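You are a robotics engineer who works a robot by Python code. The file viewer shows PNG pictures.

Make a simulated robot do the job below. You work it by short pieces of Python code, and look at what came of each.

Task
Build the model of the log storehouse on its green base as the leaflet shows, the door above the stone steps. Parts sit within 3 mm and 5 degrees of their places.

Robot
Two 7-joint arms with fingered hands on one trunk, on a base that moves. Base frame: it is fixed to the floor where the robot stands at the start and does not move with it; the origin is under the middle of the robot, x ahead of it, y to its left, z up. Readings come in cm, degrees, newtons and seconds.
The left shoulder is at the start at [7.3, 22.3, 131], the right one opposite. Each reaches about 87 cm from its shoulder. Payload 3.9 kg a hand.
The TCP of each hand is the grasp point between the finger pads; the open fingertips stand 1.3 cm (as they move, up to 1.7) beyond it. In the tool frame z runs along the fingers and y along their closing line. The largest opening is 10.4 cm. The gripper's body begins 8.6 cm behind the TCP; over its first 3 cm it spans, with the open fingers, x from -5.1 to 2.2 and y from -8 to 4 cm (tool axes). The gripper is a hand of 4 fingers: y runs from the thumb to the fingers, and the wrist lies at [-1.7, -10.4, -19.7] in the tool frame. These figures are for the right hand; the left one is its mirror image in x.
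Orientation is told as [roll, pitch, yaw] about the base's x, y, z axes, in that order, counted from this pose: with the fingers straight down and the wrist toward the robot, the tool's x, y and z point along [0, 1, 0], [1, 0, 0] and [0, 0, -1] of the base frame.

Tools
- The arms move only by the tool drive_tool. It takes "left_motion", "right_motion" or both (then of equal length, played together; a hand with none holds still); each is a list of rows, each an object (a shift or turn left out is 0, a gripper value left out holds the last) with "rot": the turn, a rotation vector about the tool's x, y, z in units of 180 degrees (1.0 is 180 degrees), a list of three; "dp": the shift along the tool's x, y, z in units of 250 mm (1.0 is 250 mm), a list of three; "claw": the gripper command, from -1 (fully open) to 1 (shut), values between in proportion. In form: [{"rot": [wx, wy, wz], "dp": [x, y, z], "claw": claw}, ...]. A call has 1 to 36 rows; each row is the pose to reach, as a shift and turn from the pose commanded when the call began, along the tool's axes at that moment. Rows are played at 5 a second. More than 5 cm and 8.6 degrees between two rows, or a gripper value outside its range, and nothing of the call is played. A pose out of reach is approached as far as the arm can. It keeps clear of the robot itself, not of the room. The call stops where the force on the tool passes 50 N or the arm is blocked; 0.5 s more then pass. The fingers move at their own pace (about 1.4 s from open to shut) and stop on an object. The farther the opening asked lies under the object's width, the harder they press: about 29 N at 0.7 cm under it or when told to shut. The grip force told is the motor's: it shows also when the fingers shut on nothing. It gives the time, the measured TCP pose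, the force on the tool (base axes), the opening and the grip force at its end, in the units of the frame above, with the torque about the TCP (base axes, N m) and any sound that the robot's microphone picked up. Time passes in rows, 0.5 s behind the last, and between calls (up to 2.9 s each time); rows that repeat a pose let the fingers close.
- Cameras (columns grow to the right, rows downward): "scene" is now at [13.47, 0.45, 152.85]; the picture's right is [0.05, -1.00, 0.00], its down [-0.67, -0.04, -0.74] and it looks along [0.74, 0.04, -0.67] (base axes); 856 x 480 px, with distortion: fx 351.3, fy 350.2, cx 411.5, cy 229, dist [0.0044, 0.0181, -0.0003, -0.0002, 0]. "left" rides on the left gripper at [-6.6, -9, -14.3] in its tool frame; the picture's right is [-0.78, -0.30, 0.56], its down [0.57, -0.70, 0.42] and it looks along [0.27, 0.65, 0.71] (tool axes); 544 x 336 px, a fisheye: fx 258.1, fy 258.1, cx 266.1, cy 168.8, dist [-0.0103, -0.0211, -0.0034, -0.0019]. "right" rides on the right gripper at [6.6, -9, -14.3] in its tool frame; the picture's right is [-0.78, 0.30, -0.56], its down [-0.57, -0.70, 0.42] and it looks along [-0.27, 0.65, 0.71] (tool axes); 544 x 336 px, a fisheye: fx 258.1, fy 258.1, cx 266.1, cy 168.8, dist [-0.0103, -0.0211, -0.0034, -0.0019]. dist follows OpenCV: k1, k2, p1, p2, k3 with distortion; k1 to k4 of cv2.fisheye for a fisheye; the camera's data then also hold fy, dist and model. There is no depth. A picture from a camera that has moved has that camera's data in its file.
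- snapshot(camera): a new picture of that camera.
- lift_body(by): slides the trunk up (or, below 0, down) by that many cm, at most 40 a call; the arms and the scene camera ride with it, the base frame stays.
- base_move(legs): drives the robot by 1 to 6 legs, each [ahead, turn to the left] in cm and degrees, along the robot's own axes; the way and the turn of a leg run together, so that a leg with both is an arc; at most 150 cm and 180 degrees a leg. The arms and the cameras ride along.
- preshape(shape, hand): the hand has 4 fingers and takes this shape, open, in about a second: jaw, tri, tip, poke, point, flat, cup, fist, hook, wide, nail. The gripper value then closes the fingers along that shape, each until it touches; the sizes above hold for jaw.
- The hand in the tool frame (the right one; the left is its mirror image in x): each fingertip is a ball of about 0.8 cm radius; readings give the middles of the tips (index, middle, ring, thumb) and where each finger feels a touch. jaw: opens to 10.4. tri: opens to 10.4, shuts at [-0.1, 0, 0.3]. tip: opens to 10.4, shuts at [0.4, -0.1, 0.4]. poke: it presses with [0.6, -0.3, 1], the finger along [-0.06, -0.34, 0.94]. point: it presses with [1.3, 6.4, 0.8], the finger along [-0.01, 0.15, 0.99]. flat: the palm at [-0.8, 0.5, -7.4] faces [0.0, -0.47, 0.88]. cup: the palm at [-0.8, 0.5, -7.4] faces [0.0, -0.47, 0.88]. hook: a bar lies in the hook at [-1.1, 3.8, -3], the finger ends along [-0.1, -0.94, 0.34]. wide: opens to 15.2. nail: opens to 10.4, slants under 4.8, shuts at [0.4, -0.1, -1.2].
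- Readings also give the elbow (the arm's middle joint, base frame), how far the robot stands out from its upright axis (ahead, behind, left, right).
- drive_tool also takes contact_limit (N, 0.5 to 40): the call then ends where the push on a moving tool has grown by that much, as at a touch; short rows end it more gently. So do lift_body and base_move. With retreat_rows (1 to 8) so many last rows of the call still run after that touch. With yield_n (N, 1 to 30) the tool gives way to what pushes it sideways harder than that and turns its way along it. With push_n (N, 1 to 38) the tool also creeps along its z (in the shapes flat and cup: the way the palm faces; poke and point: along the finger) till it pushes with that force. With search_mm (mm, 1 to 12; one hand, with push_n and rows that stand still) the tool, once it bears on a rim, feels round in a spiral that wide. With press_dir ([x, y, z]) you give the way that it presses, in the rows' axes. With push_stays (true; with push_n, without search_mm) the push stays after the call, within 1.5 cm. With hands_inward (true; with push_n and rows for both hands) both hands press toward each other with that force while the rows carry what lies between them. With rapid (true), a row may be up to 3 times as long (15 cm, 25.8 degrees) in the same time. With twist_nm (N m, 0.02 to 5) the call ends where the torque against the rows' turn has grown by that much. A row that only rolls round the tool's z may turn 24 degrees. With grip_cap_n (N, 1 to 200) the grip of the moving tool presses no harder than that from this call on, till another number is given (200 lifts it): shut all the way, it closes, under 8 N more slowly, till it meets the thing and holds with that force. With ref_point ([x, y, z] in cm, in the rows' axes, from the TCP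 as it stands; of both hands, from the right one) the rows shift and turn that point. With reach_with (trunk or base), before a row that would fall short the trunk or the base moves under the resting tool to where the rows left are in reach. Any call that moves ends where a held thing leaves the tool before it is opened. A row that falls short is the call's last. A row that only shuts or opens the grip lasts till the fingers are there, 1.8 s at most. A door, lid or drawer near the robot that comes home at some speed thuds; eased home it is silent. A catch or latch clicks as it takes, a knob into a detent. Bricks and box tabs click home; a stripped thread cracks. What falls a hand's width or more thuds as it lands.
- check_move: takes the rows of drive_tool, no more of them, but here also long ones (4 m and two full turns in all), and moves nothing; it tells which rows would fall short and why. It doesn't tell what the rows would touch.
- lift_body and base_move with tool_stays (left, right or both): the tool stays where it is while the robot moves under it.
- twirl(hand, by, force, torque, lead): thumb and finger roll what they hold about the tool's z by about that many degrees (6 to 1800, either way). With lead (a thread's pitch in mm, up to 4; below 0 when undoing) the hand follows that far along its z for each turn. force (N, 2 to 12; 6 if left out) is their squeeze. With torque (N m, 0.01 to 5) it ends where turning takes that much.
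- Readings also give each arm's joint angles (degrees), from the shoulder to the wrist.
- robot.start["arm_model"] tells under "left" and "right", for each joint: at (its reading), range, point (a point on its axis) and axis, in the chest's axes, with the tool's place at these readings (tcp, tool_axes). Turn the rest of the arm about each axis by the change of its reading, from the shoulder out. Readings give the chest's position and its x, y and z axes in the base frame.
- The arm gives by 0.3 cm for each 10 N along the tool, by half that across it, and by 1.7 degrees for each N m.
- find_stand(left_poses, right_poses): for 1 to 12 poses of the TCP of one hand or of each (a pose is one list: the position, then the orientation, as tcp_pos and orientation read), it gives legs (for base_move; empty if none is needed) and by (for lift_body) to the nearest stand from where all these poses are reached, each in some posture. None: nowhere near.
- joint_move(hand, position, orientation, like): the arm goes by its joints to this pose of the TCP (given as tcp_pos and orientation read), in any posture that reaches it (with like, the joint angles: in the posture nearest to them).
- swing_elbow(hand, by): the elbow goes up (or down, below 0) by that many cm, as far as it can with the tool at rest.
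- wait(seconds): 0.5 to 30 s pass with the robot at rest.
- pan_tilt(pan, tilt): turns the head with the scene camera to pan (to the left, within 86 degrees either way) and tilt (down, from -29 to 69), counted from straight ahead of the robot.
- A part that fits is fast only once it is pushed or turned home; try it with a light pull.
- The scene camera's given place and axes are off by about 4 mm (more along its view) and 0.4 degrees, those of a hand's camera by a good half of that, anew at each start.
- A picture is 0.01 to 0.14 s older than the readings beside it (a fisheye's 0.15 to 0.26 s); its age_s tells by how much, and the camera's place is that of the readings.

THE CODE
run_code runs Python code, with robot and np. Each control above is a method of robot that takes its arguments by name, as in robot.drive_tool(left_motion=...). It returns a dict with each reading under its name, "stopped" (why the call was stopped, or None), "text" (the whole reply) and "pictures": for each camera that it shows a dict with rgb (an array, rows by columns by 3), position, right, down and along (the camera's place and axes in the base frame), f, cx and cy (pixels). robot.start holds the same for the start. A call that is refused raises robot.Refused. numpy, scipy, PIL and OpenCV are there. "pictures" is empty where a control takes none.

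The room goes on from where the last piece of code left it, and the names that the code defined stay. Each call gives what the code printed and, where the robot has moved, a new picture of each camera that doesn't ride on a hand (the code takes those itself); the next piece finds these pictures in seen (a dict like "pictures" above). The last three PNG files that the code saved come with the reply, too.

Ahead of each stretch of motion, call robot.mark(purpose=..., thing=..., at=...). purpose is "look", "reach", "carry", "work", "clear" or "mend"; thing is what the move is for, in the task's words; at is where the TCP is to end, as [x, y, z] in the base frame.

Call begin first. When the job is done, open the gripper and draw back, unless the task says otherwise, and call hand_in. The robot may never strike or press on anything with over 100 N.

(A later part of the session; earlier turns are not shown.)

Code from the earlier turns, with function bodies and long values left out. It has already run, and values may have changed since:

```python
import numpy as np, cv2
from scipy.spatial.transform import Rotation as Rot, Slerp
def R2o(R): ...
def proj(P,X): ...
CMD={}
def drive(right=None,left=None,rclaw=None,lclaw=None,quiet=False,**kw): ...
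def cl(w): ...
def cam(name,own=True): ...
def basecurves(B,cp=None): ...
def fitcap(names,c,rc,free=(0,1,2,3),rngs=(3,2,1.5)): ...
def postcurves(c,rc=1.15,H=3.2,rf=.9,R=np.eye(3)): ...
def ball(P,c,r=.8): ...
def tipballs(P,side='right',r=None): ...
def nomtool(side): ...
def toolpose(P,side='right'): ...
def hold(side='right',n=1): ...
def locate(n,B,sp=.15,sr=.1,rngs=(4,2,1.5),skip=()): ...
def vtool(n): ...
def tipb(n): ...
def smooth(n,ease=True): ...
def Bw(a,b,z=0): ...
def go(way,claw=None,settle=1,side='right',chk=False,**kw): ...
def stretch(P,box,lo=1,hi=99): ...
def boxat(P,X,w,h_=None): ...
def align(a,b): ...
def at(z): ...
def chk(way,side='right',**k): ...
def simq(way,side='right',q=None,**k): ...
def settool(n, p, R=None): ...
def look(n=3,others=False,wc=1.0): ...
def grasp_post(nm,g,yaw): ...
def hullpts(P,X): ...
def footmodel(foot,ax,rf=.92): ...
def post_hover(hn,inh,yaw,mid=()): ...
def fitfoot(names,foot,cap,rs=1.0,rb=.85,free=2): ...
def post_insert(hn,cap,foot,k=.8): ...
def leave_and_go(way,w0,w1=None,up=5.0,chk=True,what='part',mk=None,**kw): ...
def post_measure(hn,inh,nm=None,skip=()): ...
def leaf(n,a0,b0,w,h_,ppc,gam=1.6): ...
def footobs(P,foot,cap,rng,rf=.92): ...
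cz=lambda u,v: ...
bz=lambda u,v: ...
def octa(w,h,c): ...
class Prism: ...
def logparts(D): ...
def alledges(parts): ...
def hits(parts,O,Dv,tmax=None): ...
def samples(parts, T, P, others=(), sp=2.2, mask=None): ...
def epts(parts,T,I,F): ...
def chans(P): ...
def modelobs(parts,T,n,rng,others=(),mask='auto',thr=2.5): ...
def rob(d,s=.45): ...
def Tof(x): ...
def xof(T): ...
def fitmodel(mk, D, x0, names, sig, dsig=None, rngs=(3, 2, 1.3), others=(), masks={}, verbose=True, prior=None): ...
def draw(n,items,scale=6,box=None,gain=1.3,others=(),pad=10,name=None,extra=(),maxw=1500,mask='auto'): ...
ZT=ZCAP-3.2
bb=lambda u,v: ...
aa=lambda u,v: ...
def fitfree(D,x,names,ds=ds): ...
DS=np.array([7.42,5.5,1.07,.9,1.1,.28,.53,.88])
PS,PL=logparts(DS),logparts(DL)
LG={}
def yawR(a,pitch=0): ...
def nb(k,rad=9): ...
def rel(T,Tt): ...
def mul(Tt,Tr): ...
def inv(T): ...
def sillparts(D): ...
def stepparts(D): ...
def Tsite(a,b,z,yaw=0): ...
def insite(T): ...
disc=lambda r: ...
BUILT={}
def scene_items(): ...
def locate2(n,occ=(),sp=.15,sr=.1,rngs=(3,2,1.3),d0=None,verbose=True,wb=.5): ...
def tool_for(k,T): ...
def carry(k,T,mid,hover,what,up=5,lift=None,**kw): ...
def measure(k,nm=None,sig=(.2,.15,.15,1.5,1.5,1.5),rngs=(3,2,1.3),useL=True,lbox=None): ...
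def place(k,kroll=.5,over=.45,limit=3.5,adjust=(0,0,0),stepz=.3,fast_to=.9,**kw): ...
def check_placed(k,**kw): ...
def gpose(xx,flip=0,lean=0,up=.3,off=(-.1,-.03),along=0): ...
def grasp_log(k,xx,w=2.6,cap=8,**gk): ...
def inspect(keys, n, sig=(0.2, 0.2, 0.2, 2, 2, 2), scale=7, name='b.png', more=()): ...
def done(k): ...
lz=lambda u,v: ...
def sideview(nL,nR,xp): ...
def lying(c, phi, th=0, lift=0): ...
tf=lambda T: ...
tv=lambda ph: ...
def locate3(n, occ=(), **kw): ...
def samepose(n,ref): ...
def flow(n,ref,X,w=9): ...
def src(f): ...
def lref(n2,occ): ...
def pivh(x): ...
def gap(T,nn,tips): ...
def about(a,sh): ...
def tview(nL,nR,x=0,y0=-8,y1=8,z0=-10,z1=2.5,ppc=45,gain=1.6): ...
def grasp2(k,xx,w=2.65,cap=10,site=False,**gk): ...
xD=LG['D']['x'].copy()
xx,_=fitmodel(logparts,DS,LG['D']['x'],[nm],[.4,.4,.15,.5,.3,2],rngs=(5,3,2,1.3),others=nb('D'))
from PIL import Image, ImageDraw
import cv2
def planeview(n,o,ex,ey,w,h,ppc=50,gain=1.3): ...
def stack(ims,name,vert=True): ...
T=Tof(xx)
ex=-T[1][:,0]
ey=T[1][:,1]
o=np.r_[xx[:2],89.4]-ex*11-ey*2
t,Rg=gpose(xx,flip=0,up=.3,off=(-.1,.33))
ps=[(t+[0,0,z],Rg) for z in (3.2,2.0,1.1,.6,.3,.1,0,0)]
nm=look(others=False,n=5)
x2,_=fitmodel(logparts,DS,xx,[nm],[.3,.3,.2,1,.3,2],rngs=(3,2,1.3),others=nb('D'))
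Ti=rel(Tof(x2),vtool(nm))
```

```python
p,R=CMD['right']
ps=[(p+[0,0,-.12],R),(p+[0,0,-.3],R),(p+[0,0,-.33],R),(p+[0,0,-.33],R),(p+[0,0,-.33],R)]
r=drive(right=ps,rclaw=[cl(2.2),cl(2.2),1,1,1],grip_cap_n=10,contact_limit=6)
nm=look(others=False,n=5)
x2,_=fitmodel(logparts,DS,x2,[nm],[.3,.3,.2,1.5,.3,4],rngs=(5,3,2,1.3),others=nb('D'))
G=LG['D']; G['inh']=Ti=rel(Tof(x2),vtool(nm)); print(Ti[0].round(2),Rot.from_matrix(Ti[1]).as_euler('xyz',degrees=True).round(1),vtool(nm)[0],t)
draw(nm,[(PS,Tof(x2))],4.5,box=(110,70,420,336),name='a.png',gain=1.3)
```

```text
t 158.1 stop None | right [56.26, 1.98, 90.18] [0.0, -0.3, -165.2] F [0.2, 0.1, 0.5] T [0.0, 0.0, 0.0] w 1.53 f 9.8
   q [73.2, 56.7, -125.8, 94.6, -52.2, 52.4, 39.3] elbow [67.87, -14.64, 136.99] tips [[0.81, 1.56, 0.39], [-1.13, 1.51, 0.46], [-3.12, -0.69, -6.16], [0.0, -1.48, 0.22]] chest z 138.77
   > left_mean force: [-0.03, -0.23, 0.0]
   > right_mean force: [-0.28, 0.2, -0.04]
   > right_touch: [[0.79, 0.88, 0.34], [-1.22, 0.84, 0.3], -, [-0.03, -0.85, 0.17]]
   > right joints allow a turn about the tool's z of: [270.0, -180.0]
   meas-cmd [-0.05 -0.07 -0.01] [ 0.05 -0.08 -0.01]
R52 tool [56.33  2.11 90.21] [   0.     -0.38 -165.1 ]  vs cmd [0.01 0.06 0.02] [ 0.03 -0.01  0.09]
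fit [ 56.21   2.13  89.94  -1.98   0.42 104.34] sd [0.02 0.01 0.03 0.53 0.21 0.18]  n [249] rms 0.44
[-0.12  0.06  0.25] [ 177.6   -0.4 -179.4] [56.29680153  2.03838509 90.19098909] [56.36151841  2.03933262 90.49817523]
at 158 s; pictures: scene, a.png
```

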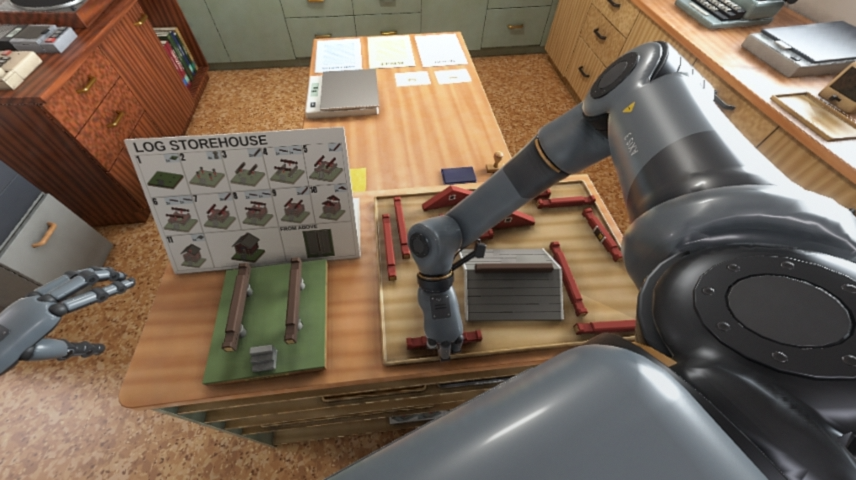

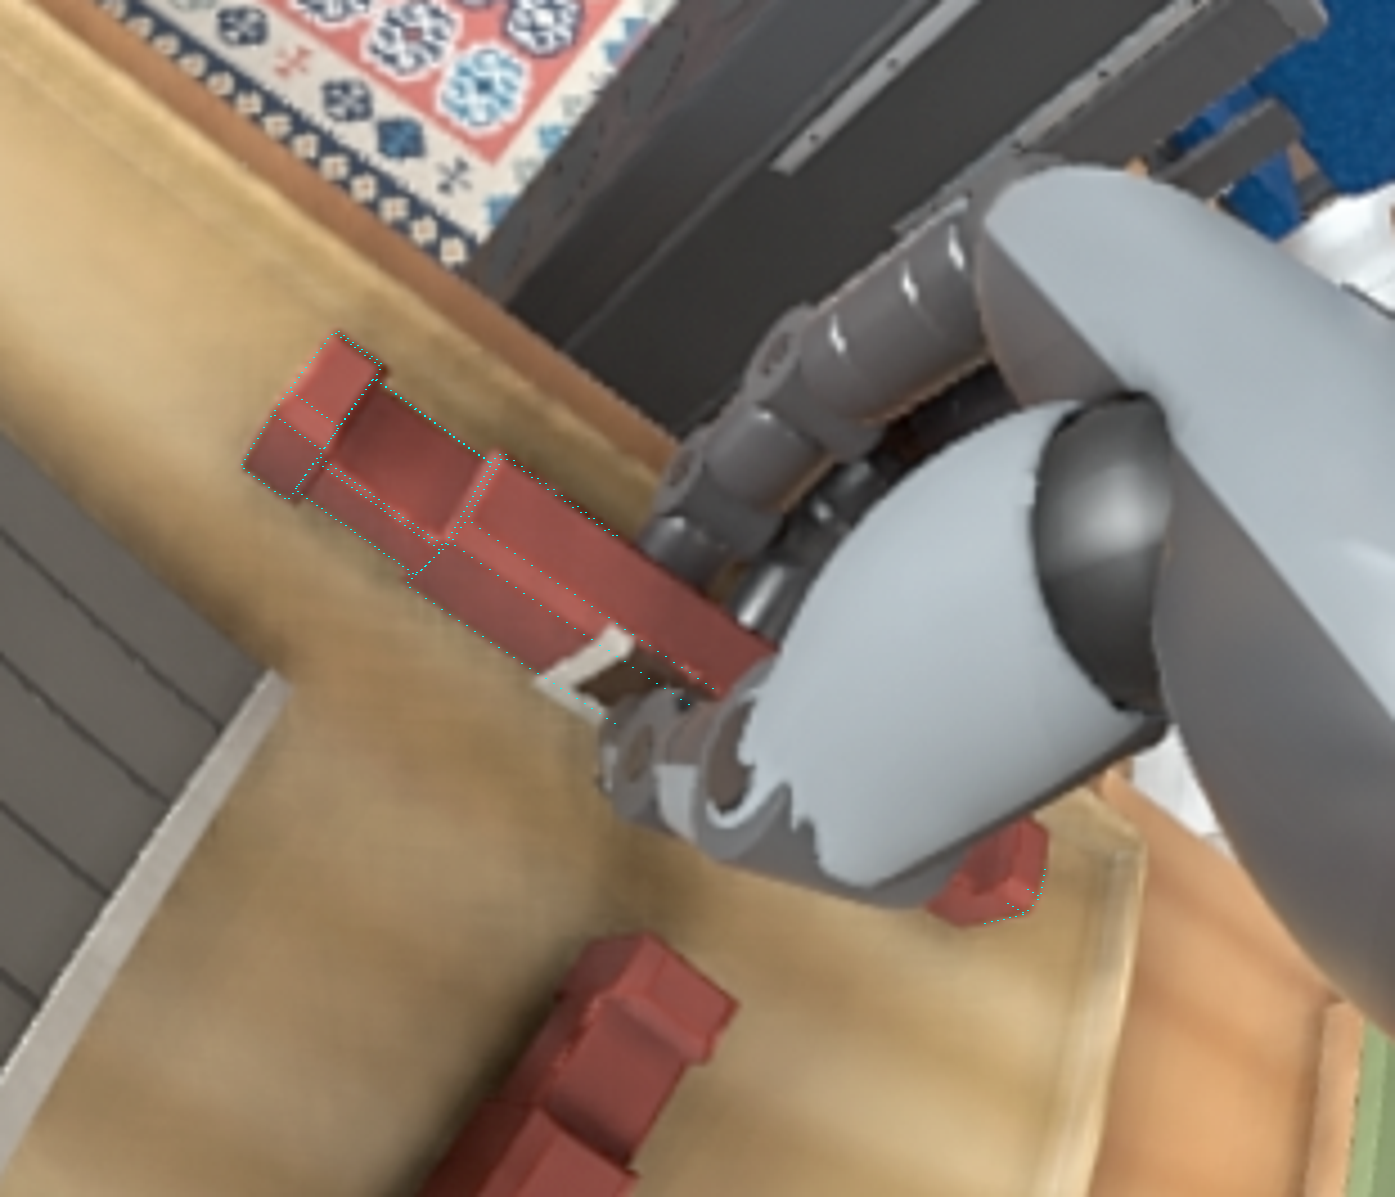

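```python
ZC1=4.87
T=Tsite(-7,0.04,ZC1,-90)
p,R=CMD['right']; pt,Rt=tool_for('D',T); print(pt,R2o(Rt))
mid=[(np.r_[(p[:2]+pt[:2])/2,99.5],yawR(100))]
r=carry('D',T,mid,1.9,'door-bottom log',up=5)
r=drive(right=[CMD['right']],quiet=True) if False else None
nm=measure('D',lbox=(330,85,544,275))
```

```text
[50.91823455 36.73315707 95.49559699] [-0.44316978 -2.35375205 16.05617132]
t 163.9 stop None | right [51.14, 36.84, 97.31] [-0.4, -2.4, 15.8] F [0.5, -0.2, 0.6] T [0.04, 0.0, 0.01] w 1.52 f 10.2
   q [80.3, 9.3, -109.0, 96.9, 41.6, -85.4, 137.5] elbow [59.94, 7.96, 132.87] tips [[0.81, 1.56, 0.39], [-1.13, 1.51, 0.46], [-3.09, -0.53, -6.41], [0.0, -1.48, 0.22]] chest z 138.85
   > right_touch: [[0.78, 0.99, 0.42], [-1.15, 0.79, 0.32], -, [0.04, -0.83, 0.26]]
   > right joints allow a turn about the tool's z of: [70.0, -200.0]
   meas-cmd [ 0.22  0.11 -0.09] [ 0.05 -0.03 -0.25]
R53 tool [50.97 36.71 97.35] [-0.41 -2.39 15.94]  vs cmd [ 0.05 -0.02 -0.04] [ 0.04 -0.03 -0.11]
R53 loc shift [-0.04  0.07  0.21] rot [ 0.   -0.07 -0.3 ] sd [0.02 0.03 0.03] n 60 569 rms 0.43
L53 loc shift [-0.04 -0.    0.01] rot [-0.01  0.02 -0.03] sd [0.03 0.03 0.04] n 21 481 rms 0.39
fit [ 51.18  36.72  97.25  -2.74  -0.62 -75.11] sd [0.02 0.01 0.02 0.44 0.17 0.15]  n [221, 190] rms 0.47
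in hand [-0.11  0.17  0.33] | off target [-0.04  0.18  2.   -2.74 -0.62 -0.6 ]
at 164 s; pictures: scene, a.png, b.png
```

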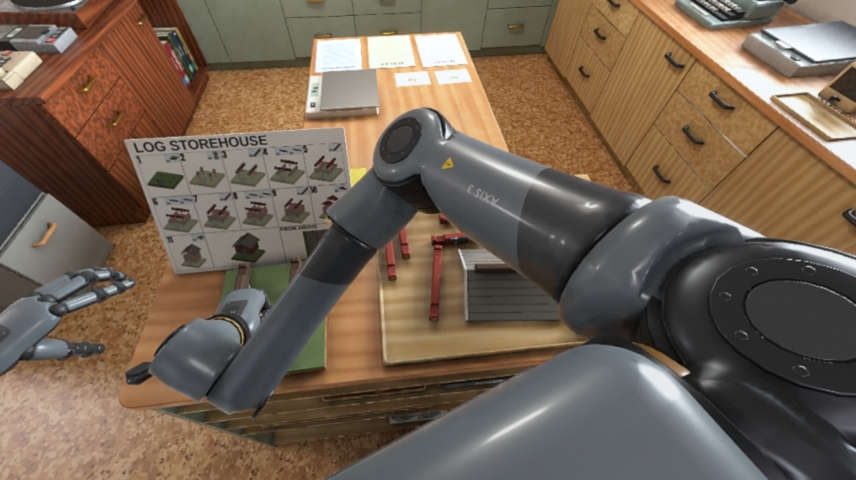

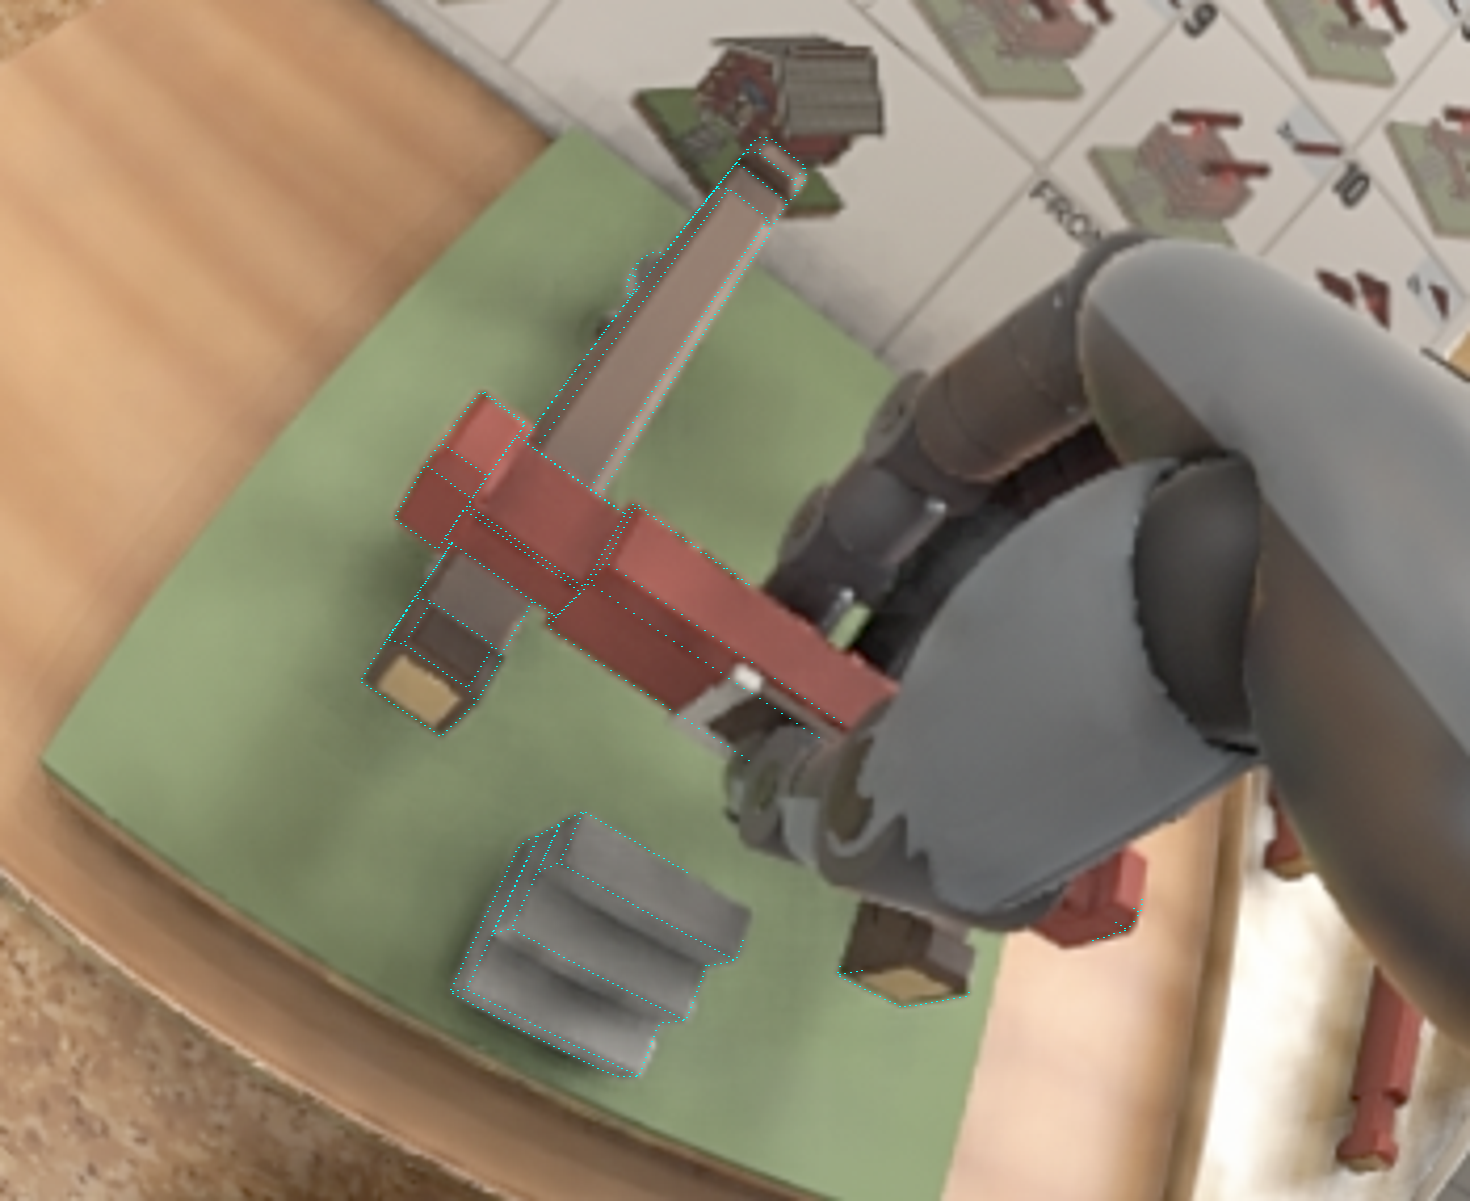

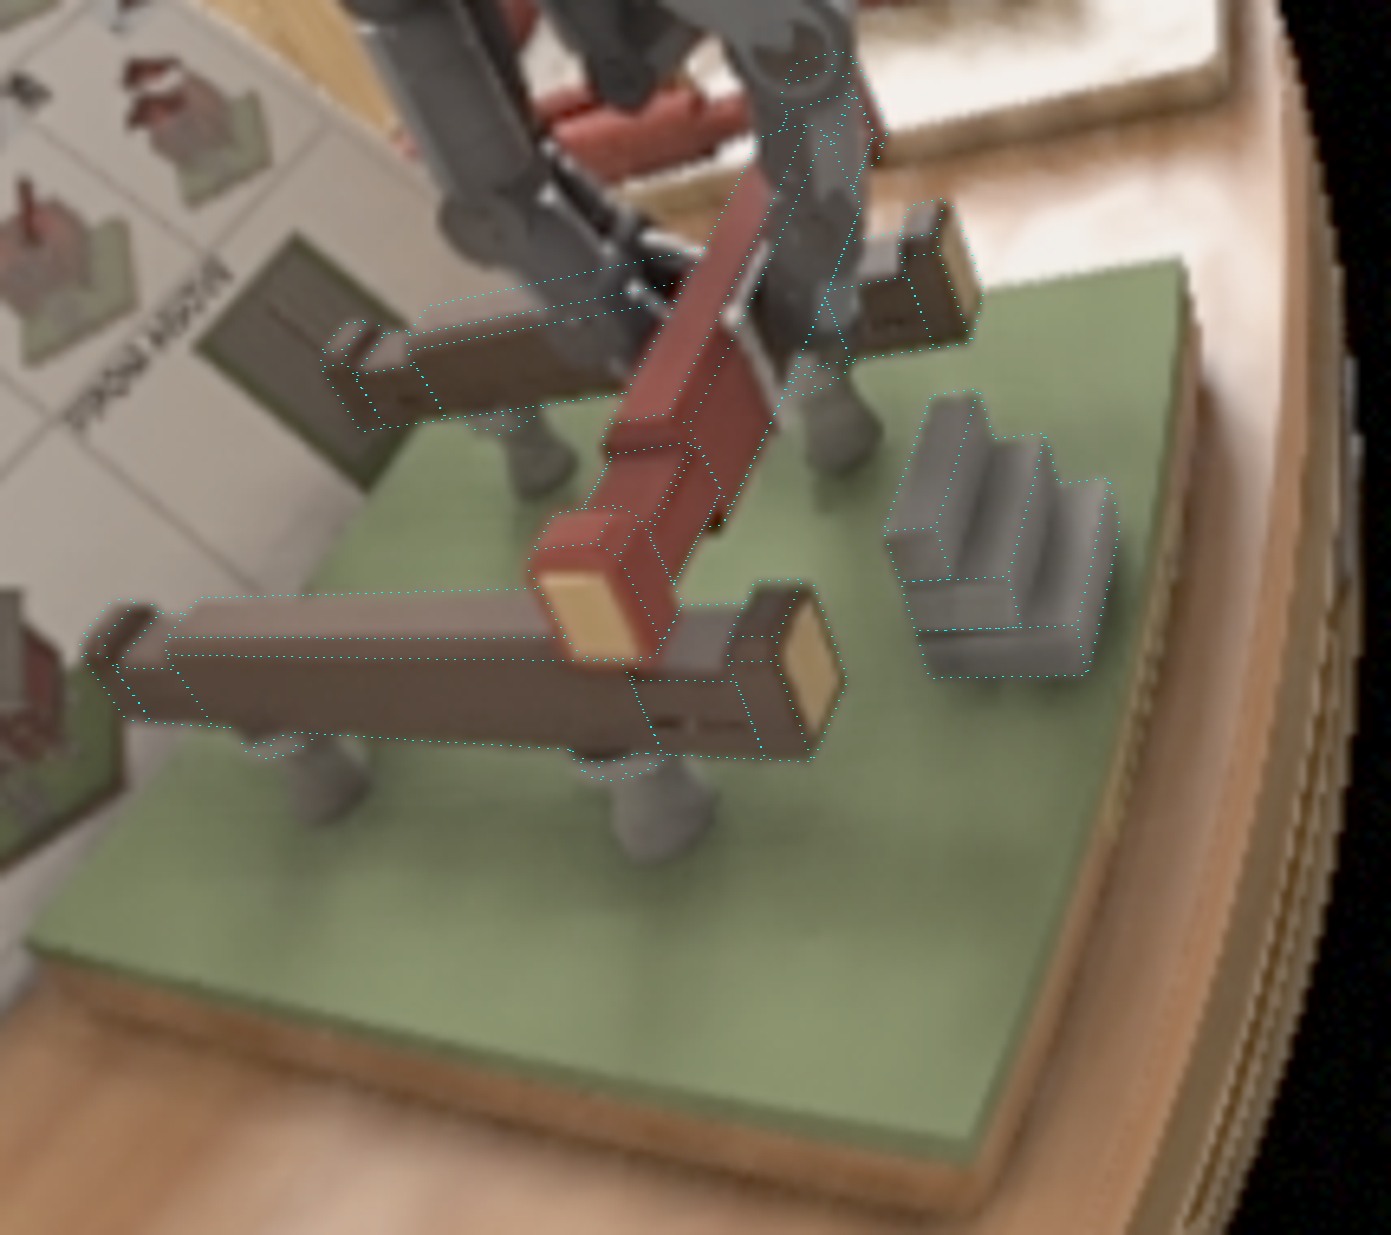

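```python
n2='L'+nm[1:]
x,Dn=fitmodel(logparts,np.array([7.48,5.5,1.07,.9,1.15,.28,.53,.88]),xof(G['now']),[nm,n2],[.2,.2,.2,2,1,1],dsig=[.08,.02,.06,.05,.08,.06,.06,.05],rngs=(2,1.5,1.2,1.2),others=scene_items())
print(Dn.round(3),insite(Tof(x)).round(2))
P_=logparts(Dn)
draw(nm,[(P_,Tof(x))],7,box=(150,120,350,290),name='a.png',gain=1.5); draw(n2,[(P_,Tof(x))],12,box=(390,90,490,200),name='b.png',gain=1.6)
```

```text
fit [ 51.23  36.73  97.19  -2.31  -0.49 -74.94] sd [0.02 0.02 0.02 0.71 0.19 0.17] [7.433 5.507 1.045 0.872 1.13  0.243 0.584 0.856] n [227, 191] rms 0.38
[7.433 5.507 1.045 0.872 1.13  0.243 0.584 0.856] [ -6.78   0.07   6.81  -2.31  -0.49 -90.43]
at 164 s; pictures: a.png, b.png
```

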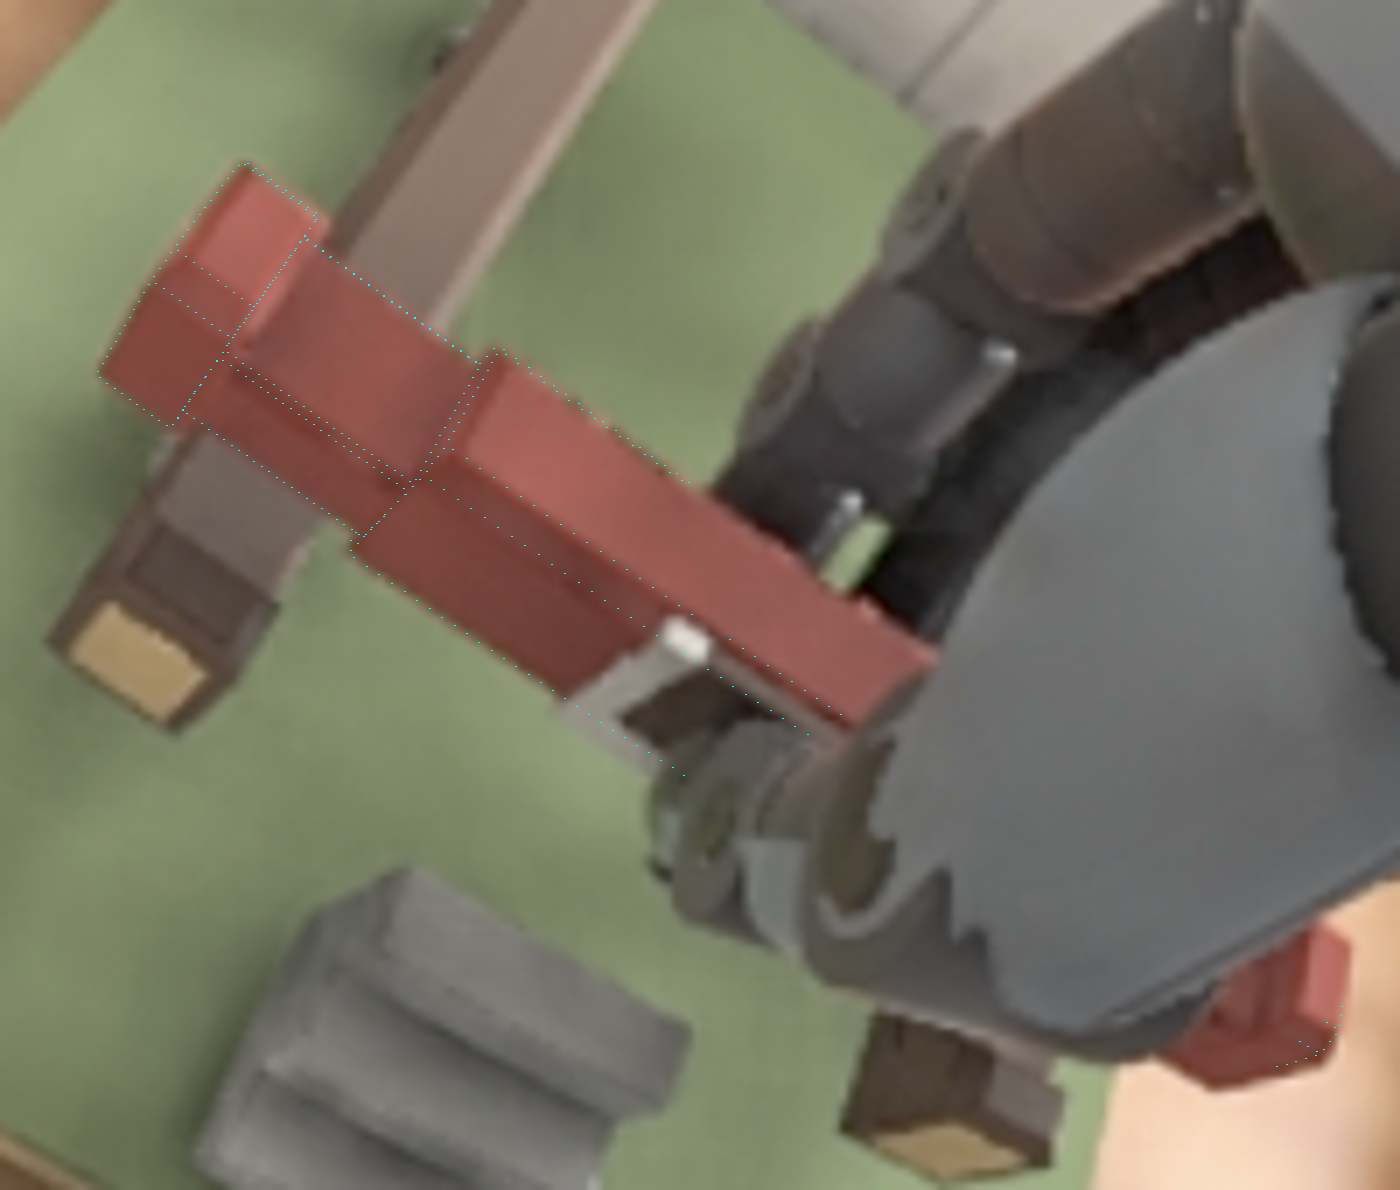

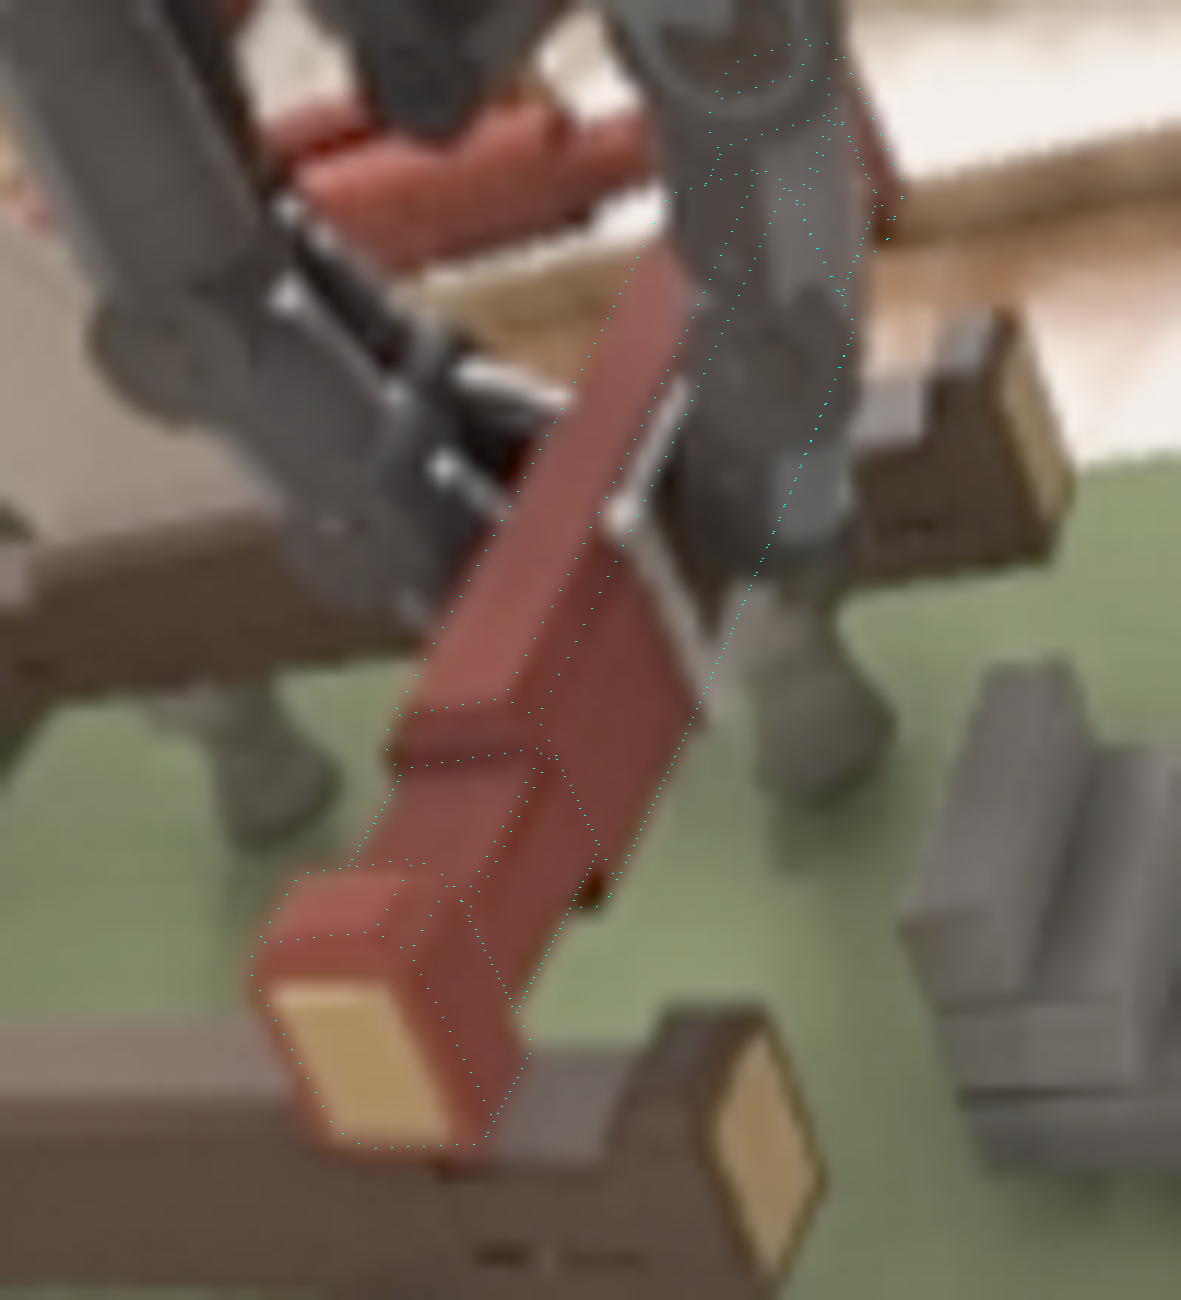

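```python
DS=np.array([7.46,5.5,1.06,.89,1.15,.26,.58,.87]); DL=np.array([8.96,7,1.06,.89,1.15,.26,.58,.87]); PS=logparts(DS); PL=logparts(DL)
for k,v in LG.items():
    if not k.startswith('dk'):
        if v['D'][1]>6: v['D']=DL; v['parts']=PL
        else: v['D']=DS; v['parts']=PS
x,_=fitmodel(logparts,DS,x,[nm,n2],[.2,.2,.2,2,1,1],rngs=(2,1.5,1.2),others=scene_items())
G['now']=Tof(x); G['inh']=rel(G['now'],vtool(nm)); print(insite(G['now']).round(2))
r=place('D',over=.35,kroll=.8)
nm=check_placed('D',lbox=(330,85,544,275))
```

```text
fit [ 51.25  36.71  97.15  -1.97  -0.57 -75.06] sd [0.01 0.01 0.02 0.42 0.15 0.14]  n [217, 193] rms 0.41
[ -6.76   0.05   6.77  -1.97  -0.57 -90.56]
t 165.7 stop stopped in row 6 (right hand): the force on the tool changed by as much as was asked; the commanded pose now lies on the row's line, as far along as the tool got | right [50.81, 36.58, 95.77] [-0.2, -4.0, 16.4] F [0.2, 0.4, 1.4] T [0.03, 0.07, 0.0] w 1.52 f 9.9
   q [78.7, 7.5, -111.1, 95.0, 38.9, -85.2, 138.9] elbow [59.34, 8.15, 131.91] tips [[0.81, 1.56, 0.39], [-1.12, 1.43, 0.42], [-3.03, -0.45, -6.49], [0.0, -1.48, 0.22]] chest z 138.84
   > right_touch: [[0.8, 0.99, 0.41], [-1.03, 0.83, 0.27], -, [0.01, -0.9, 0.36]]
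   > right joints allow a turn about the tool's z of: [70.0, -200.0]
   > stopped in row 6 (right hand): the force on the tool changed by as much as was asked; the commanded pose now lies on the row's line, as far along as the tool got
   meas-cmd [ 0.09 -0.12  0.4 ] [-0.32 -0.06  0.21]
   (synced)
R54 tool [50.72 36.57 95.77] [-0.14 -4.05 16.43]  vs cmd [-0.09 -0.01 -0.  ] [ 0.07 -0.03  0.04]
R54 loc shift [-0.07  0.15 -0.05] rot [-0.14  0.07 -0.  ] sd [0.02 0.02 0.02] n 59 454 rms 0.47
L54 loc shift [-0.01  0.04  0.02] rot [-0.04  0.05  0.06] sd [0.03 0.03 0.04] n 20 434 rms 0.47
fit [ 50.95  36.65  95.37   0.4    0.63 -73.95] sd [0.02 0.01 0.02 0.43 0.17 0.17]  n [226, 198] rms 0.47
in hand [-0.12  0.22  0.36] | off target [-0.02 -0.06  0.12  0.4   0.63  0.55]
at 166 s; pictures: scene, a.png, b.png
```

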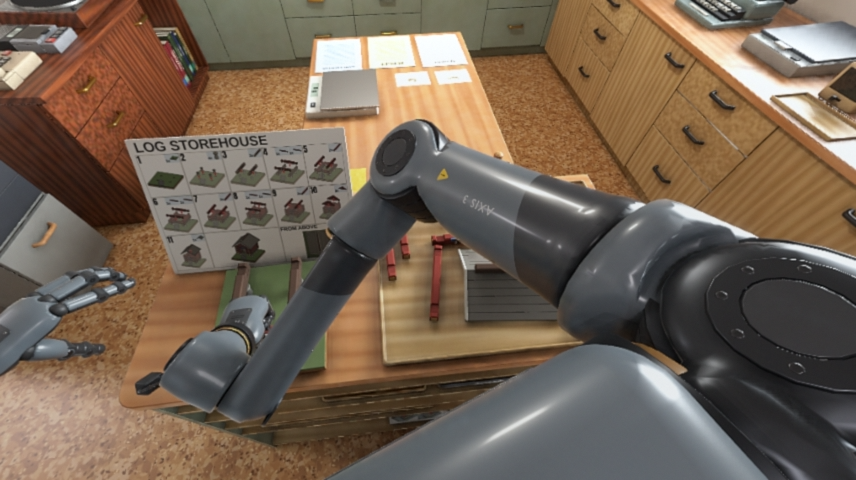

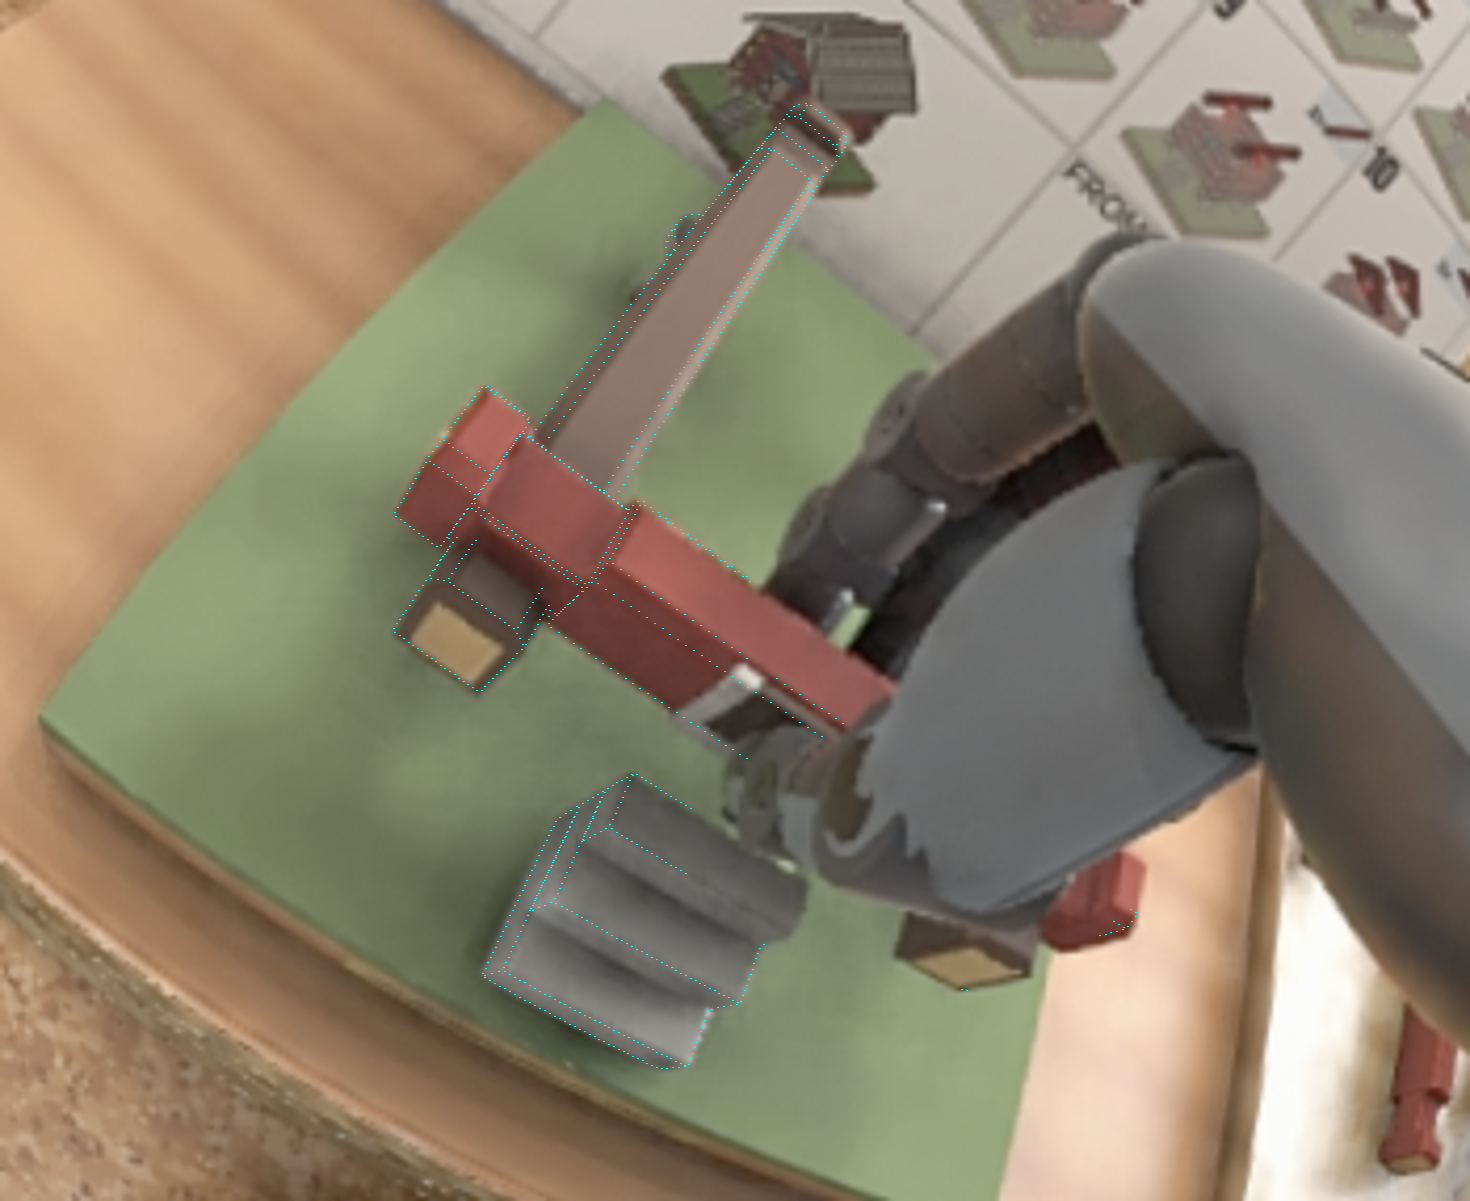

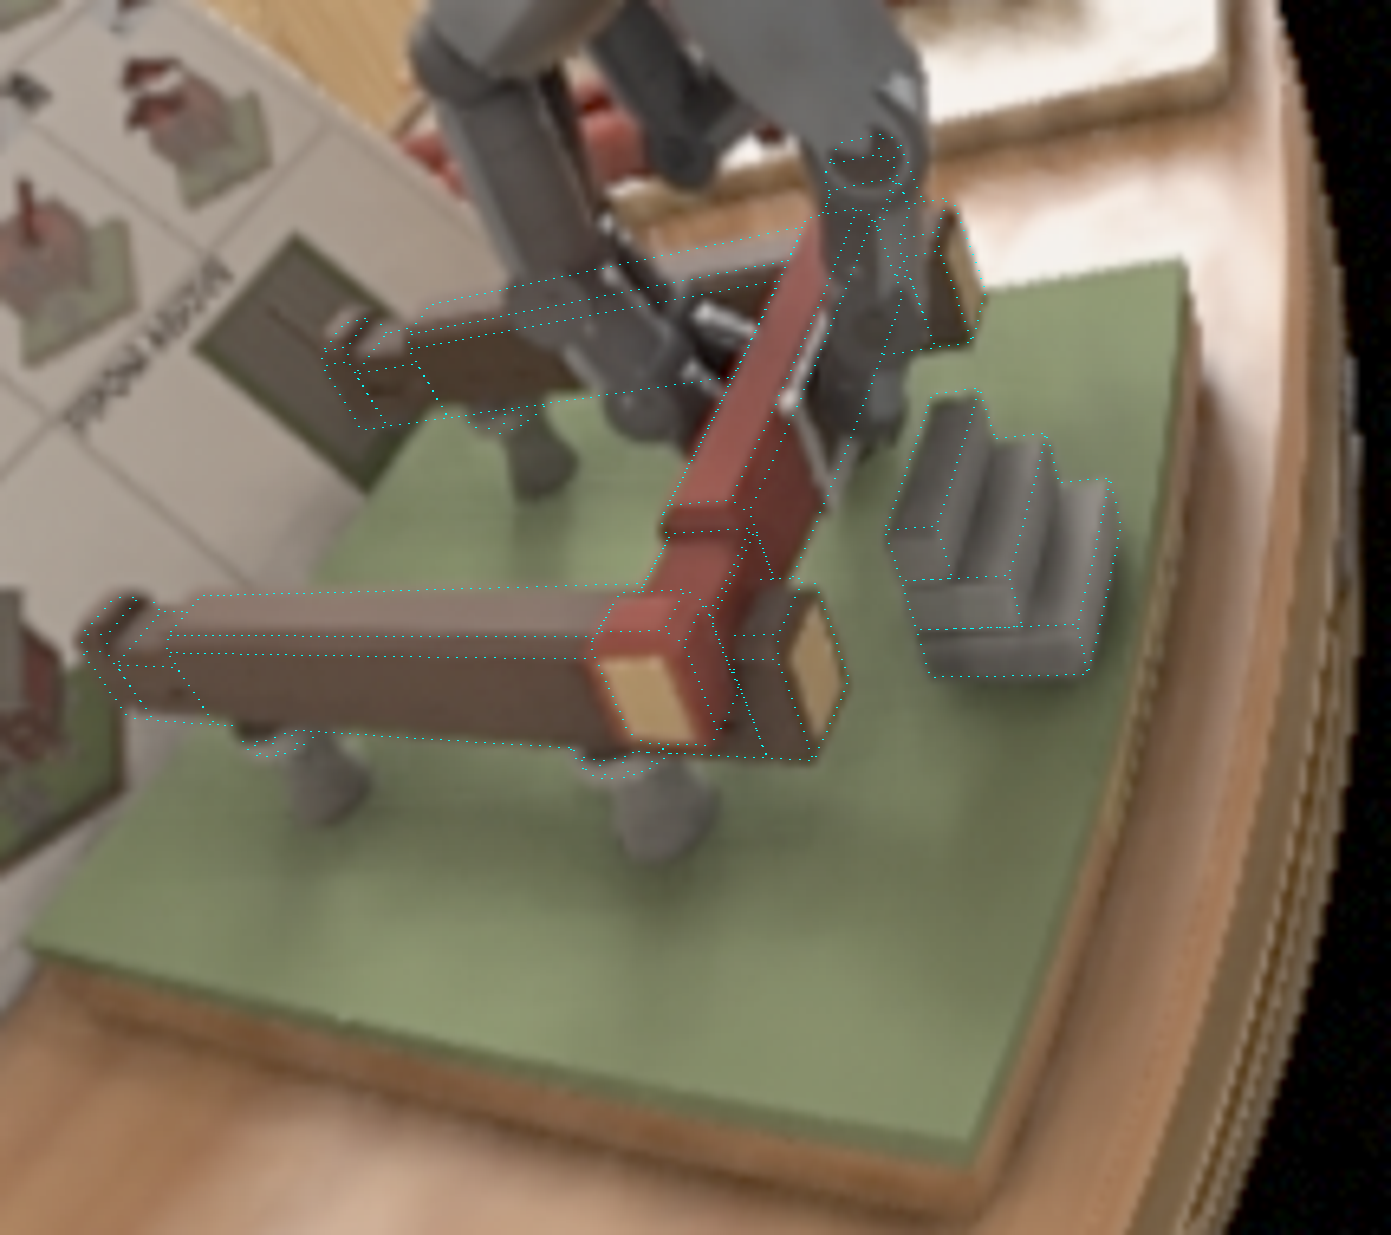

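```python
HC=1.2; ZC1=4.99
LG['D']['target']=Tsite(-7,0.0,ZC1,-90); done('D')
ZL=ZT+1.17
for k,v in LG.items():
    if k not in BUILT: v['x'][2]=ZL
xI=LG['I']['x']; t,Rg=gpose(xI,flip=180,up=.05,off=(-.1,.15)); print(t,R2o(Rg))
way=[(np.array([74,2,102.]),yawR(14)),(t+[0,0,9],Rg),(t+[0,0,4.2],Rg)]
print(chk(way+[(t,Rg)]))
r=leave_and_go(way,2.6,2.6,what='door-bottom log',mk=('short log',t.round(1)),rnd=3)
nm=look(others=True,n=6)
inspect(['D','dk2','dk1'],nm)
def refit(k,nm,rngs=(5,3,2,1.3),sz=.15):
    G=LG[k]; xx,_=fitmodel(G.get('mk',logparts),G['D'],G['x'],[nm],[.4,.4,sz,.5,.3,2],rngs=rngs,others=nb(k)); return xx
xx=refit('I',nm)
draw(nm,[(PS,Tof(xx))]+[(LG[k]['parts'],Tof(LG[k]['x'])) for k in 'GHF'],2.6,box=(0,0,544,336),name='a.png',gain=1.3)
```

```text
[ 96.81713118 -26.16860969  90.28817523] [ 0.          0.         13.29006123]
every row is in reach
right fingertips at the last pose, as now bent (base frame): [[98.2, -25.1, 89.5], [98.5, -26.9, 89.5], [97.2, -29.2, 96.4], [95.4, -26.5, 89.7]]
t 172.5 stop None | right [96.92, -26.22, 94.1] [0.4, -0.1, 13.2] F [-0.3, -0.5, 0.2] T [-0.02, -0.01, -0.01] w 2.61 f 0.0
   q [28.6, 84.2, -83.3, 60.8, -1.1, 9.0, 114.5] elbow [59.73, -31.86, 134.71] tips [[0.88, 2.08, 0.41], [-1.16, 2.06, 0.44], [-3.01, -0.71, -5.49], [-0.04, -2.26, 0.32]] chest z 138.69
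   > right joints allow a turn about the tool's z of: [110.0, -30.0]
   meas-cmd [ 0.1  -0.05 -0.39] [ 0.41 -0.01 -0.09]
R55 tool [ 97.02 -26.07  94.09] [ 0.32 -0.11 13.23]  vs cmd [ 0.2  0.1 -0.4] [ 0.34 -0.04 -0.06]
L55 loc shift [-0.01 -0.04  0.02] rot [-0.01 -0.02 -0.02] sd [0.04 0.04 0.04] n 11 673 rms 0.28
S55 loc shift [-0.   -0.02  0.03] rot [-0.    0.   -0.02] sd [0.06 0.06 0.07] n 81 638 rms 0.24
D off target [ 0.05 -0.03  0.02 -0.06  0.25 -0.26]
dk2 off target [ 0.07 -0.02  0.04  1.18 -0.09 -0.2 ]
dk1 off target [ 0.17  0.   -0.04  0.13  0.05 -0.54]
fit [ 96.92 -26.29  90.03   0.2   -0.09 103.49] sd [0.04 0.02 0.08 0.31 0.29 0.19]  n [254] rms 0.49
at 172 s; pictures: scene, b.png, a.png
```

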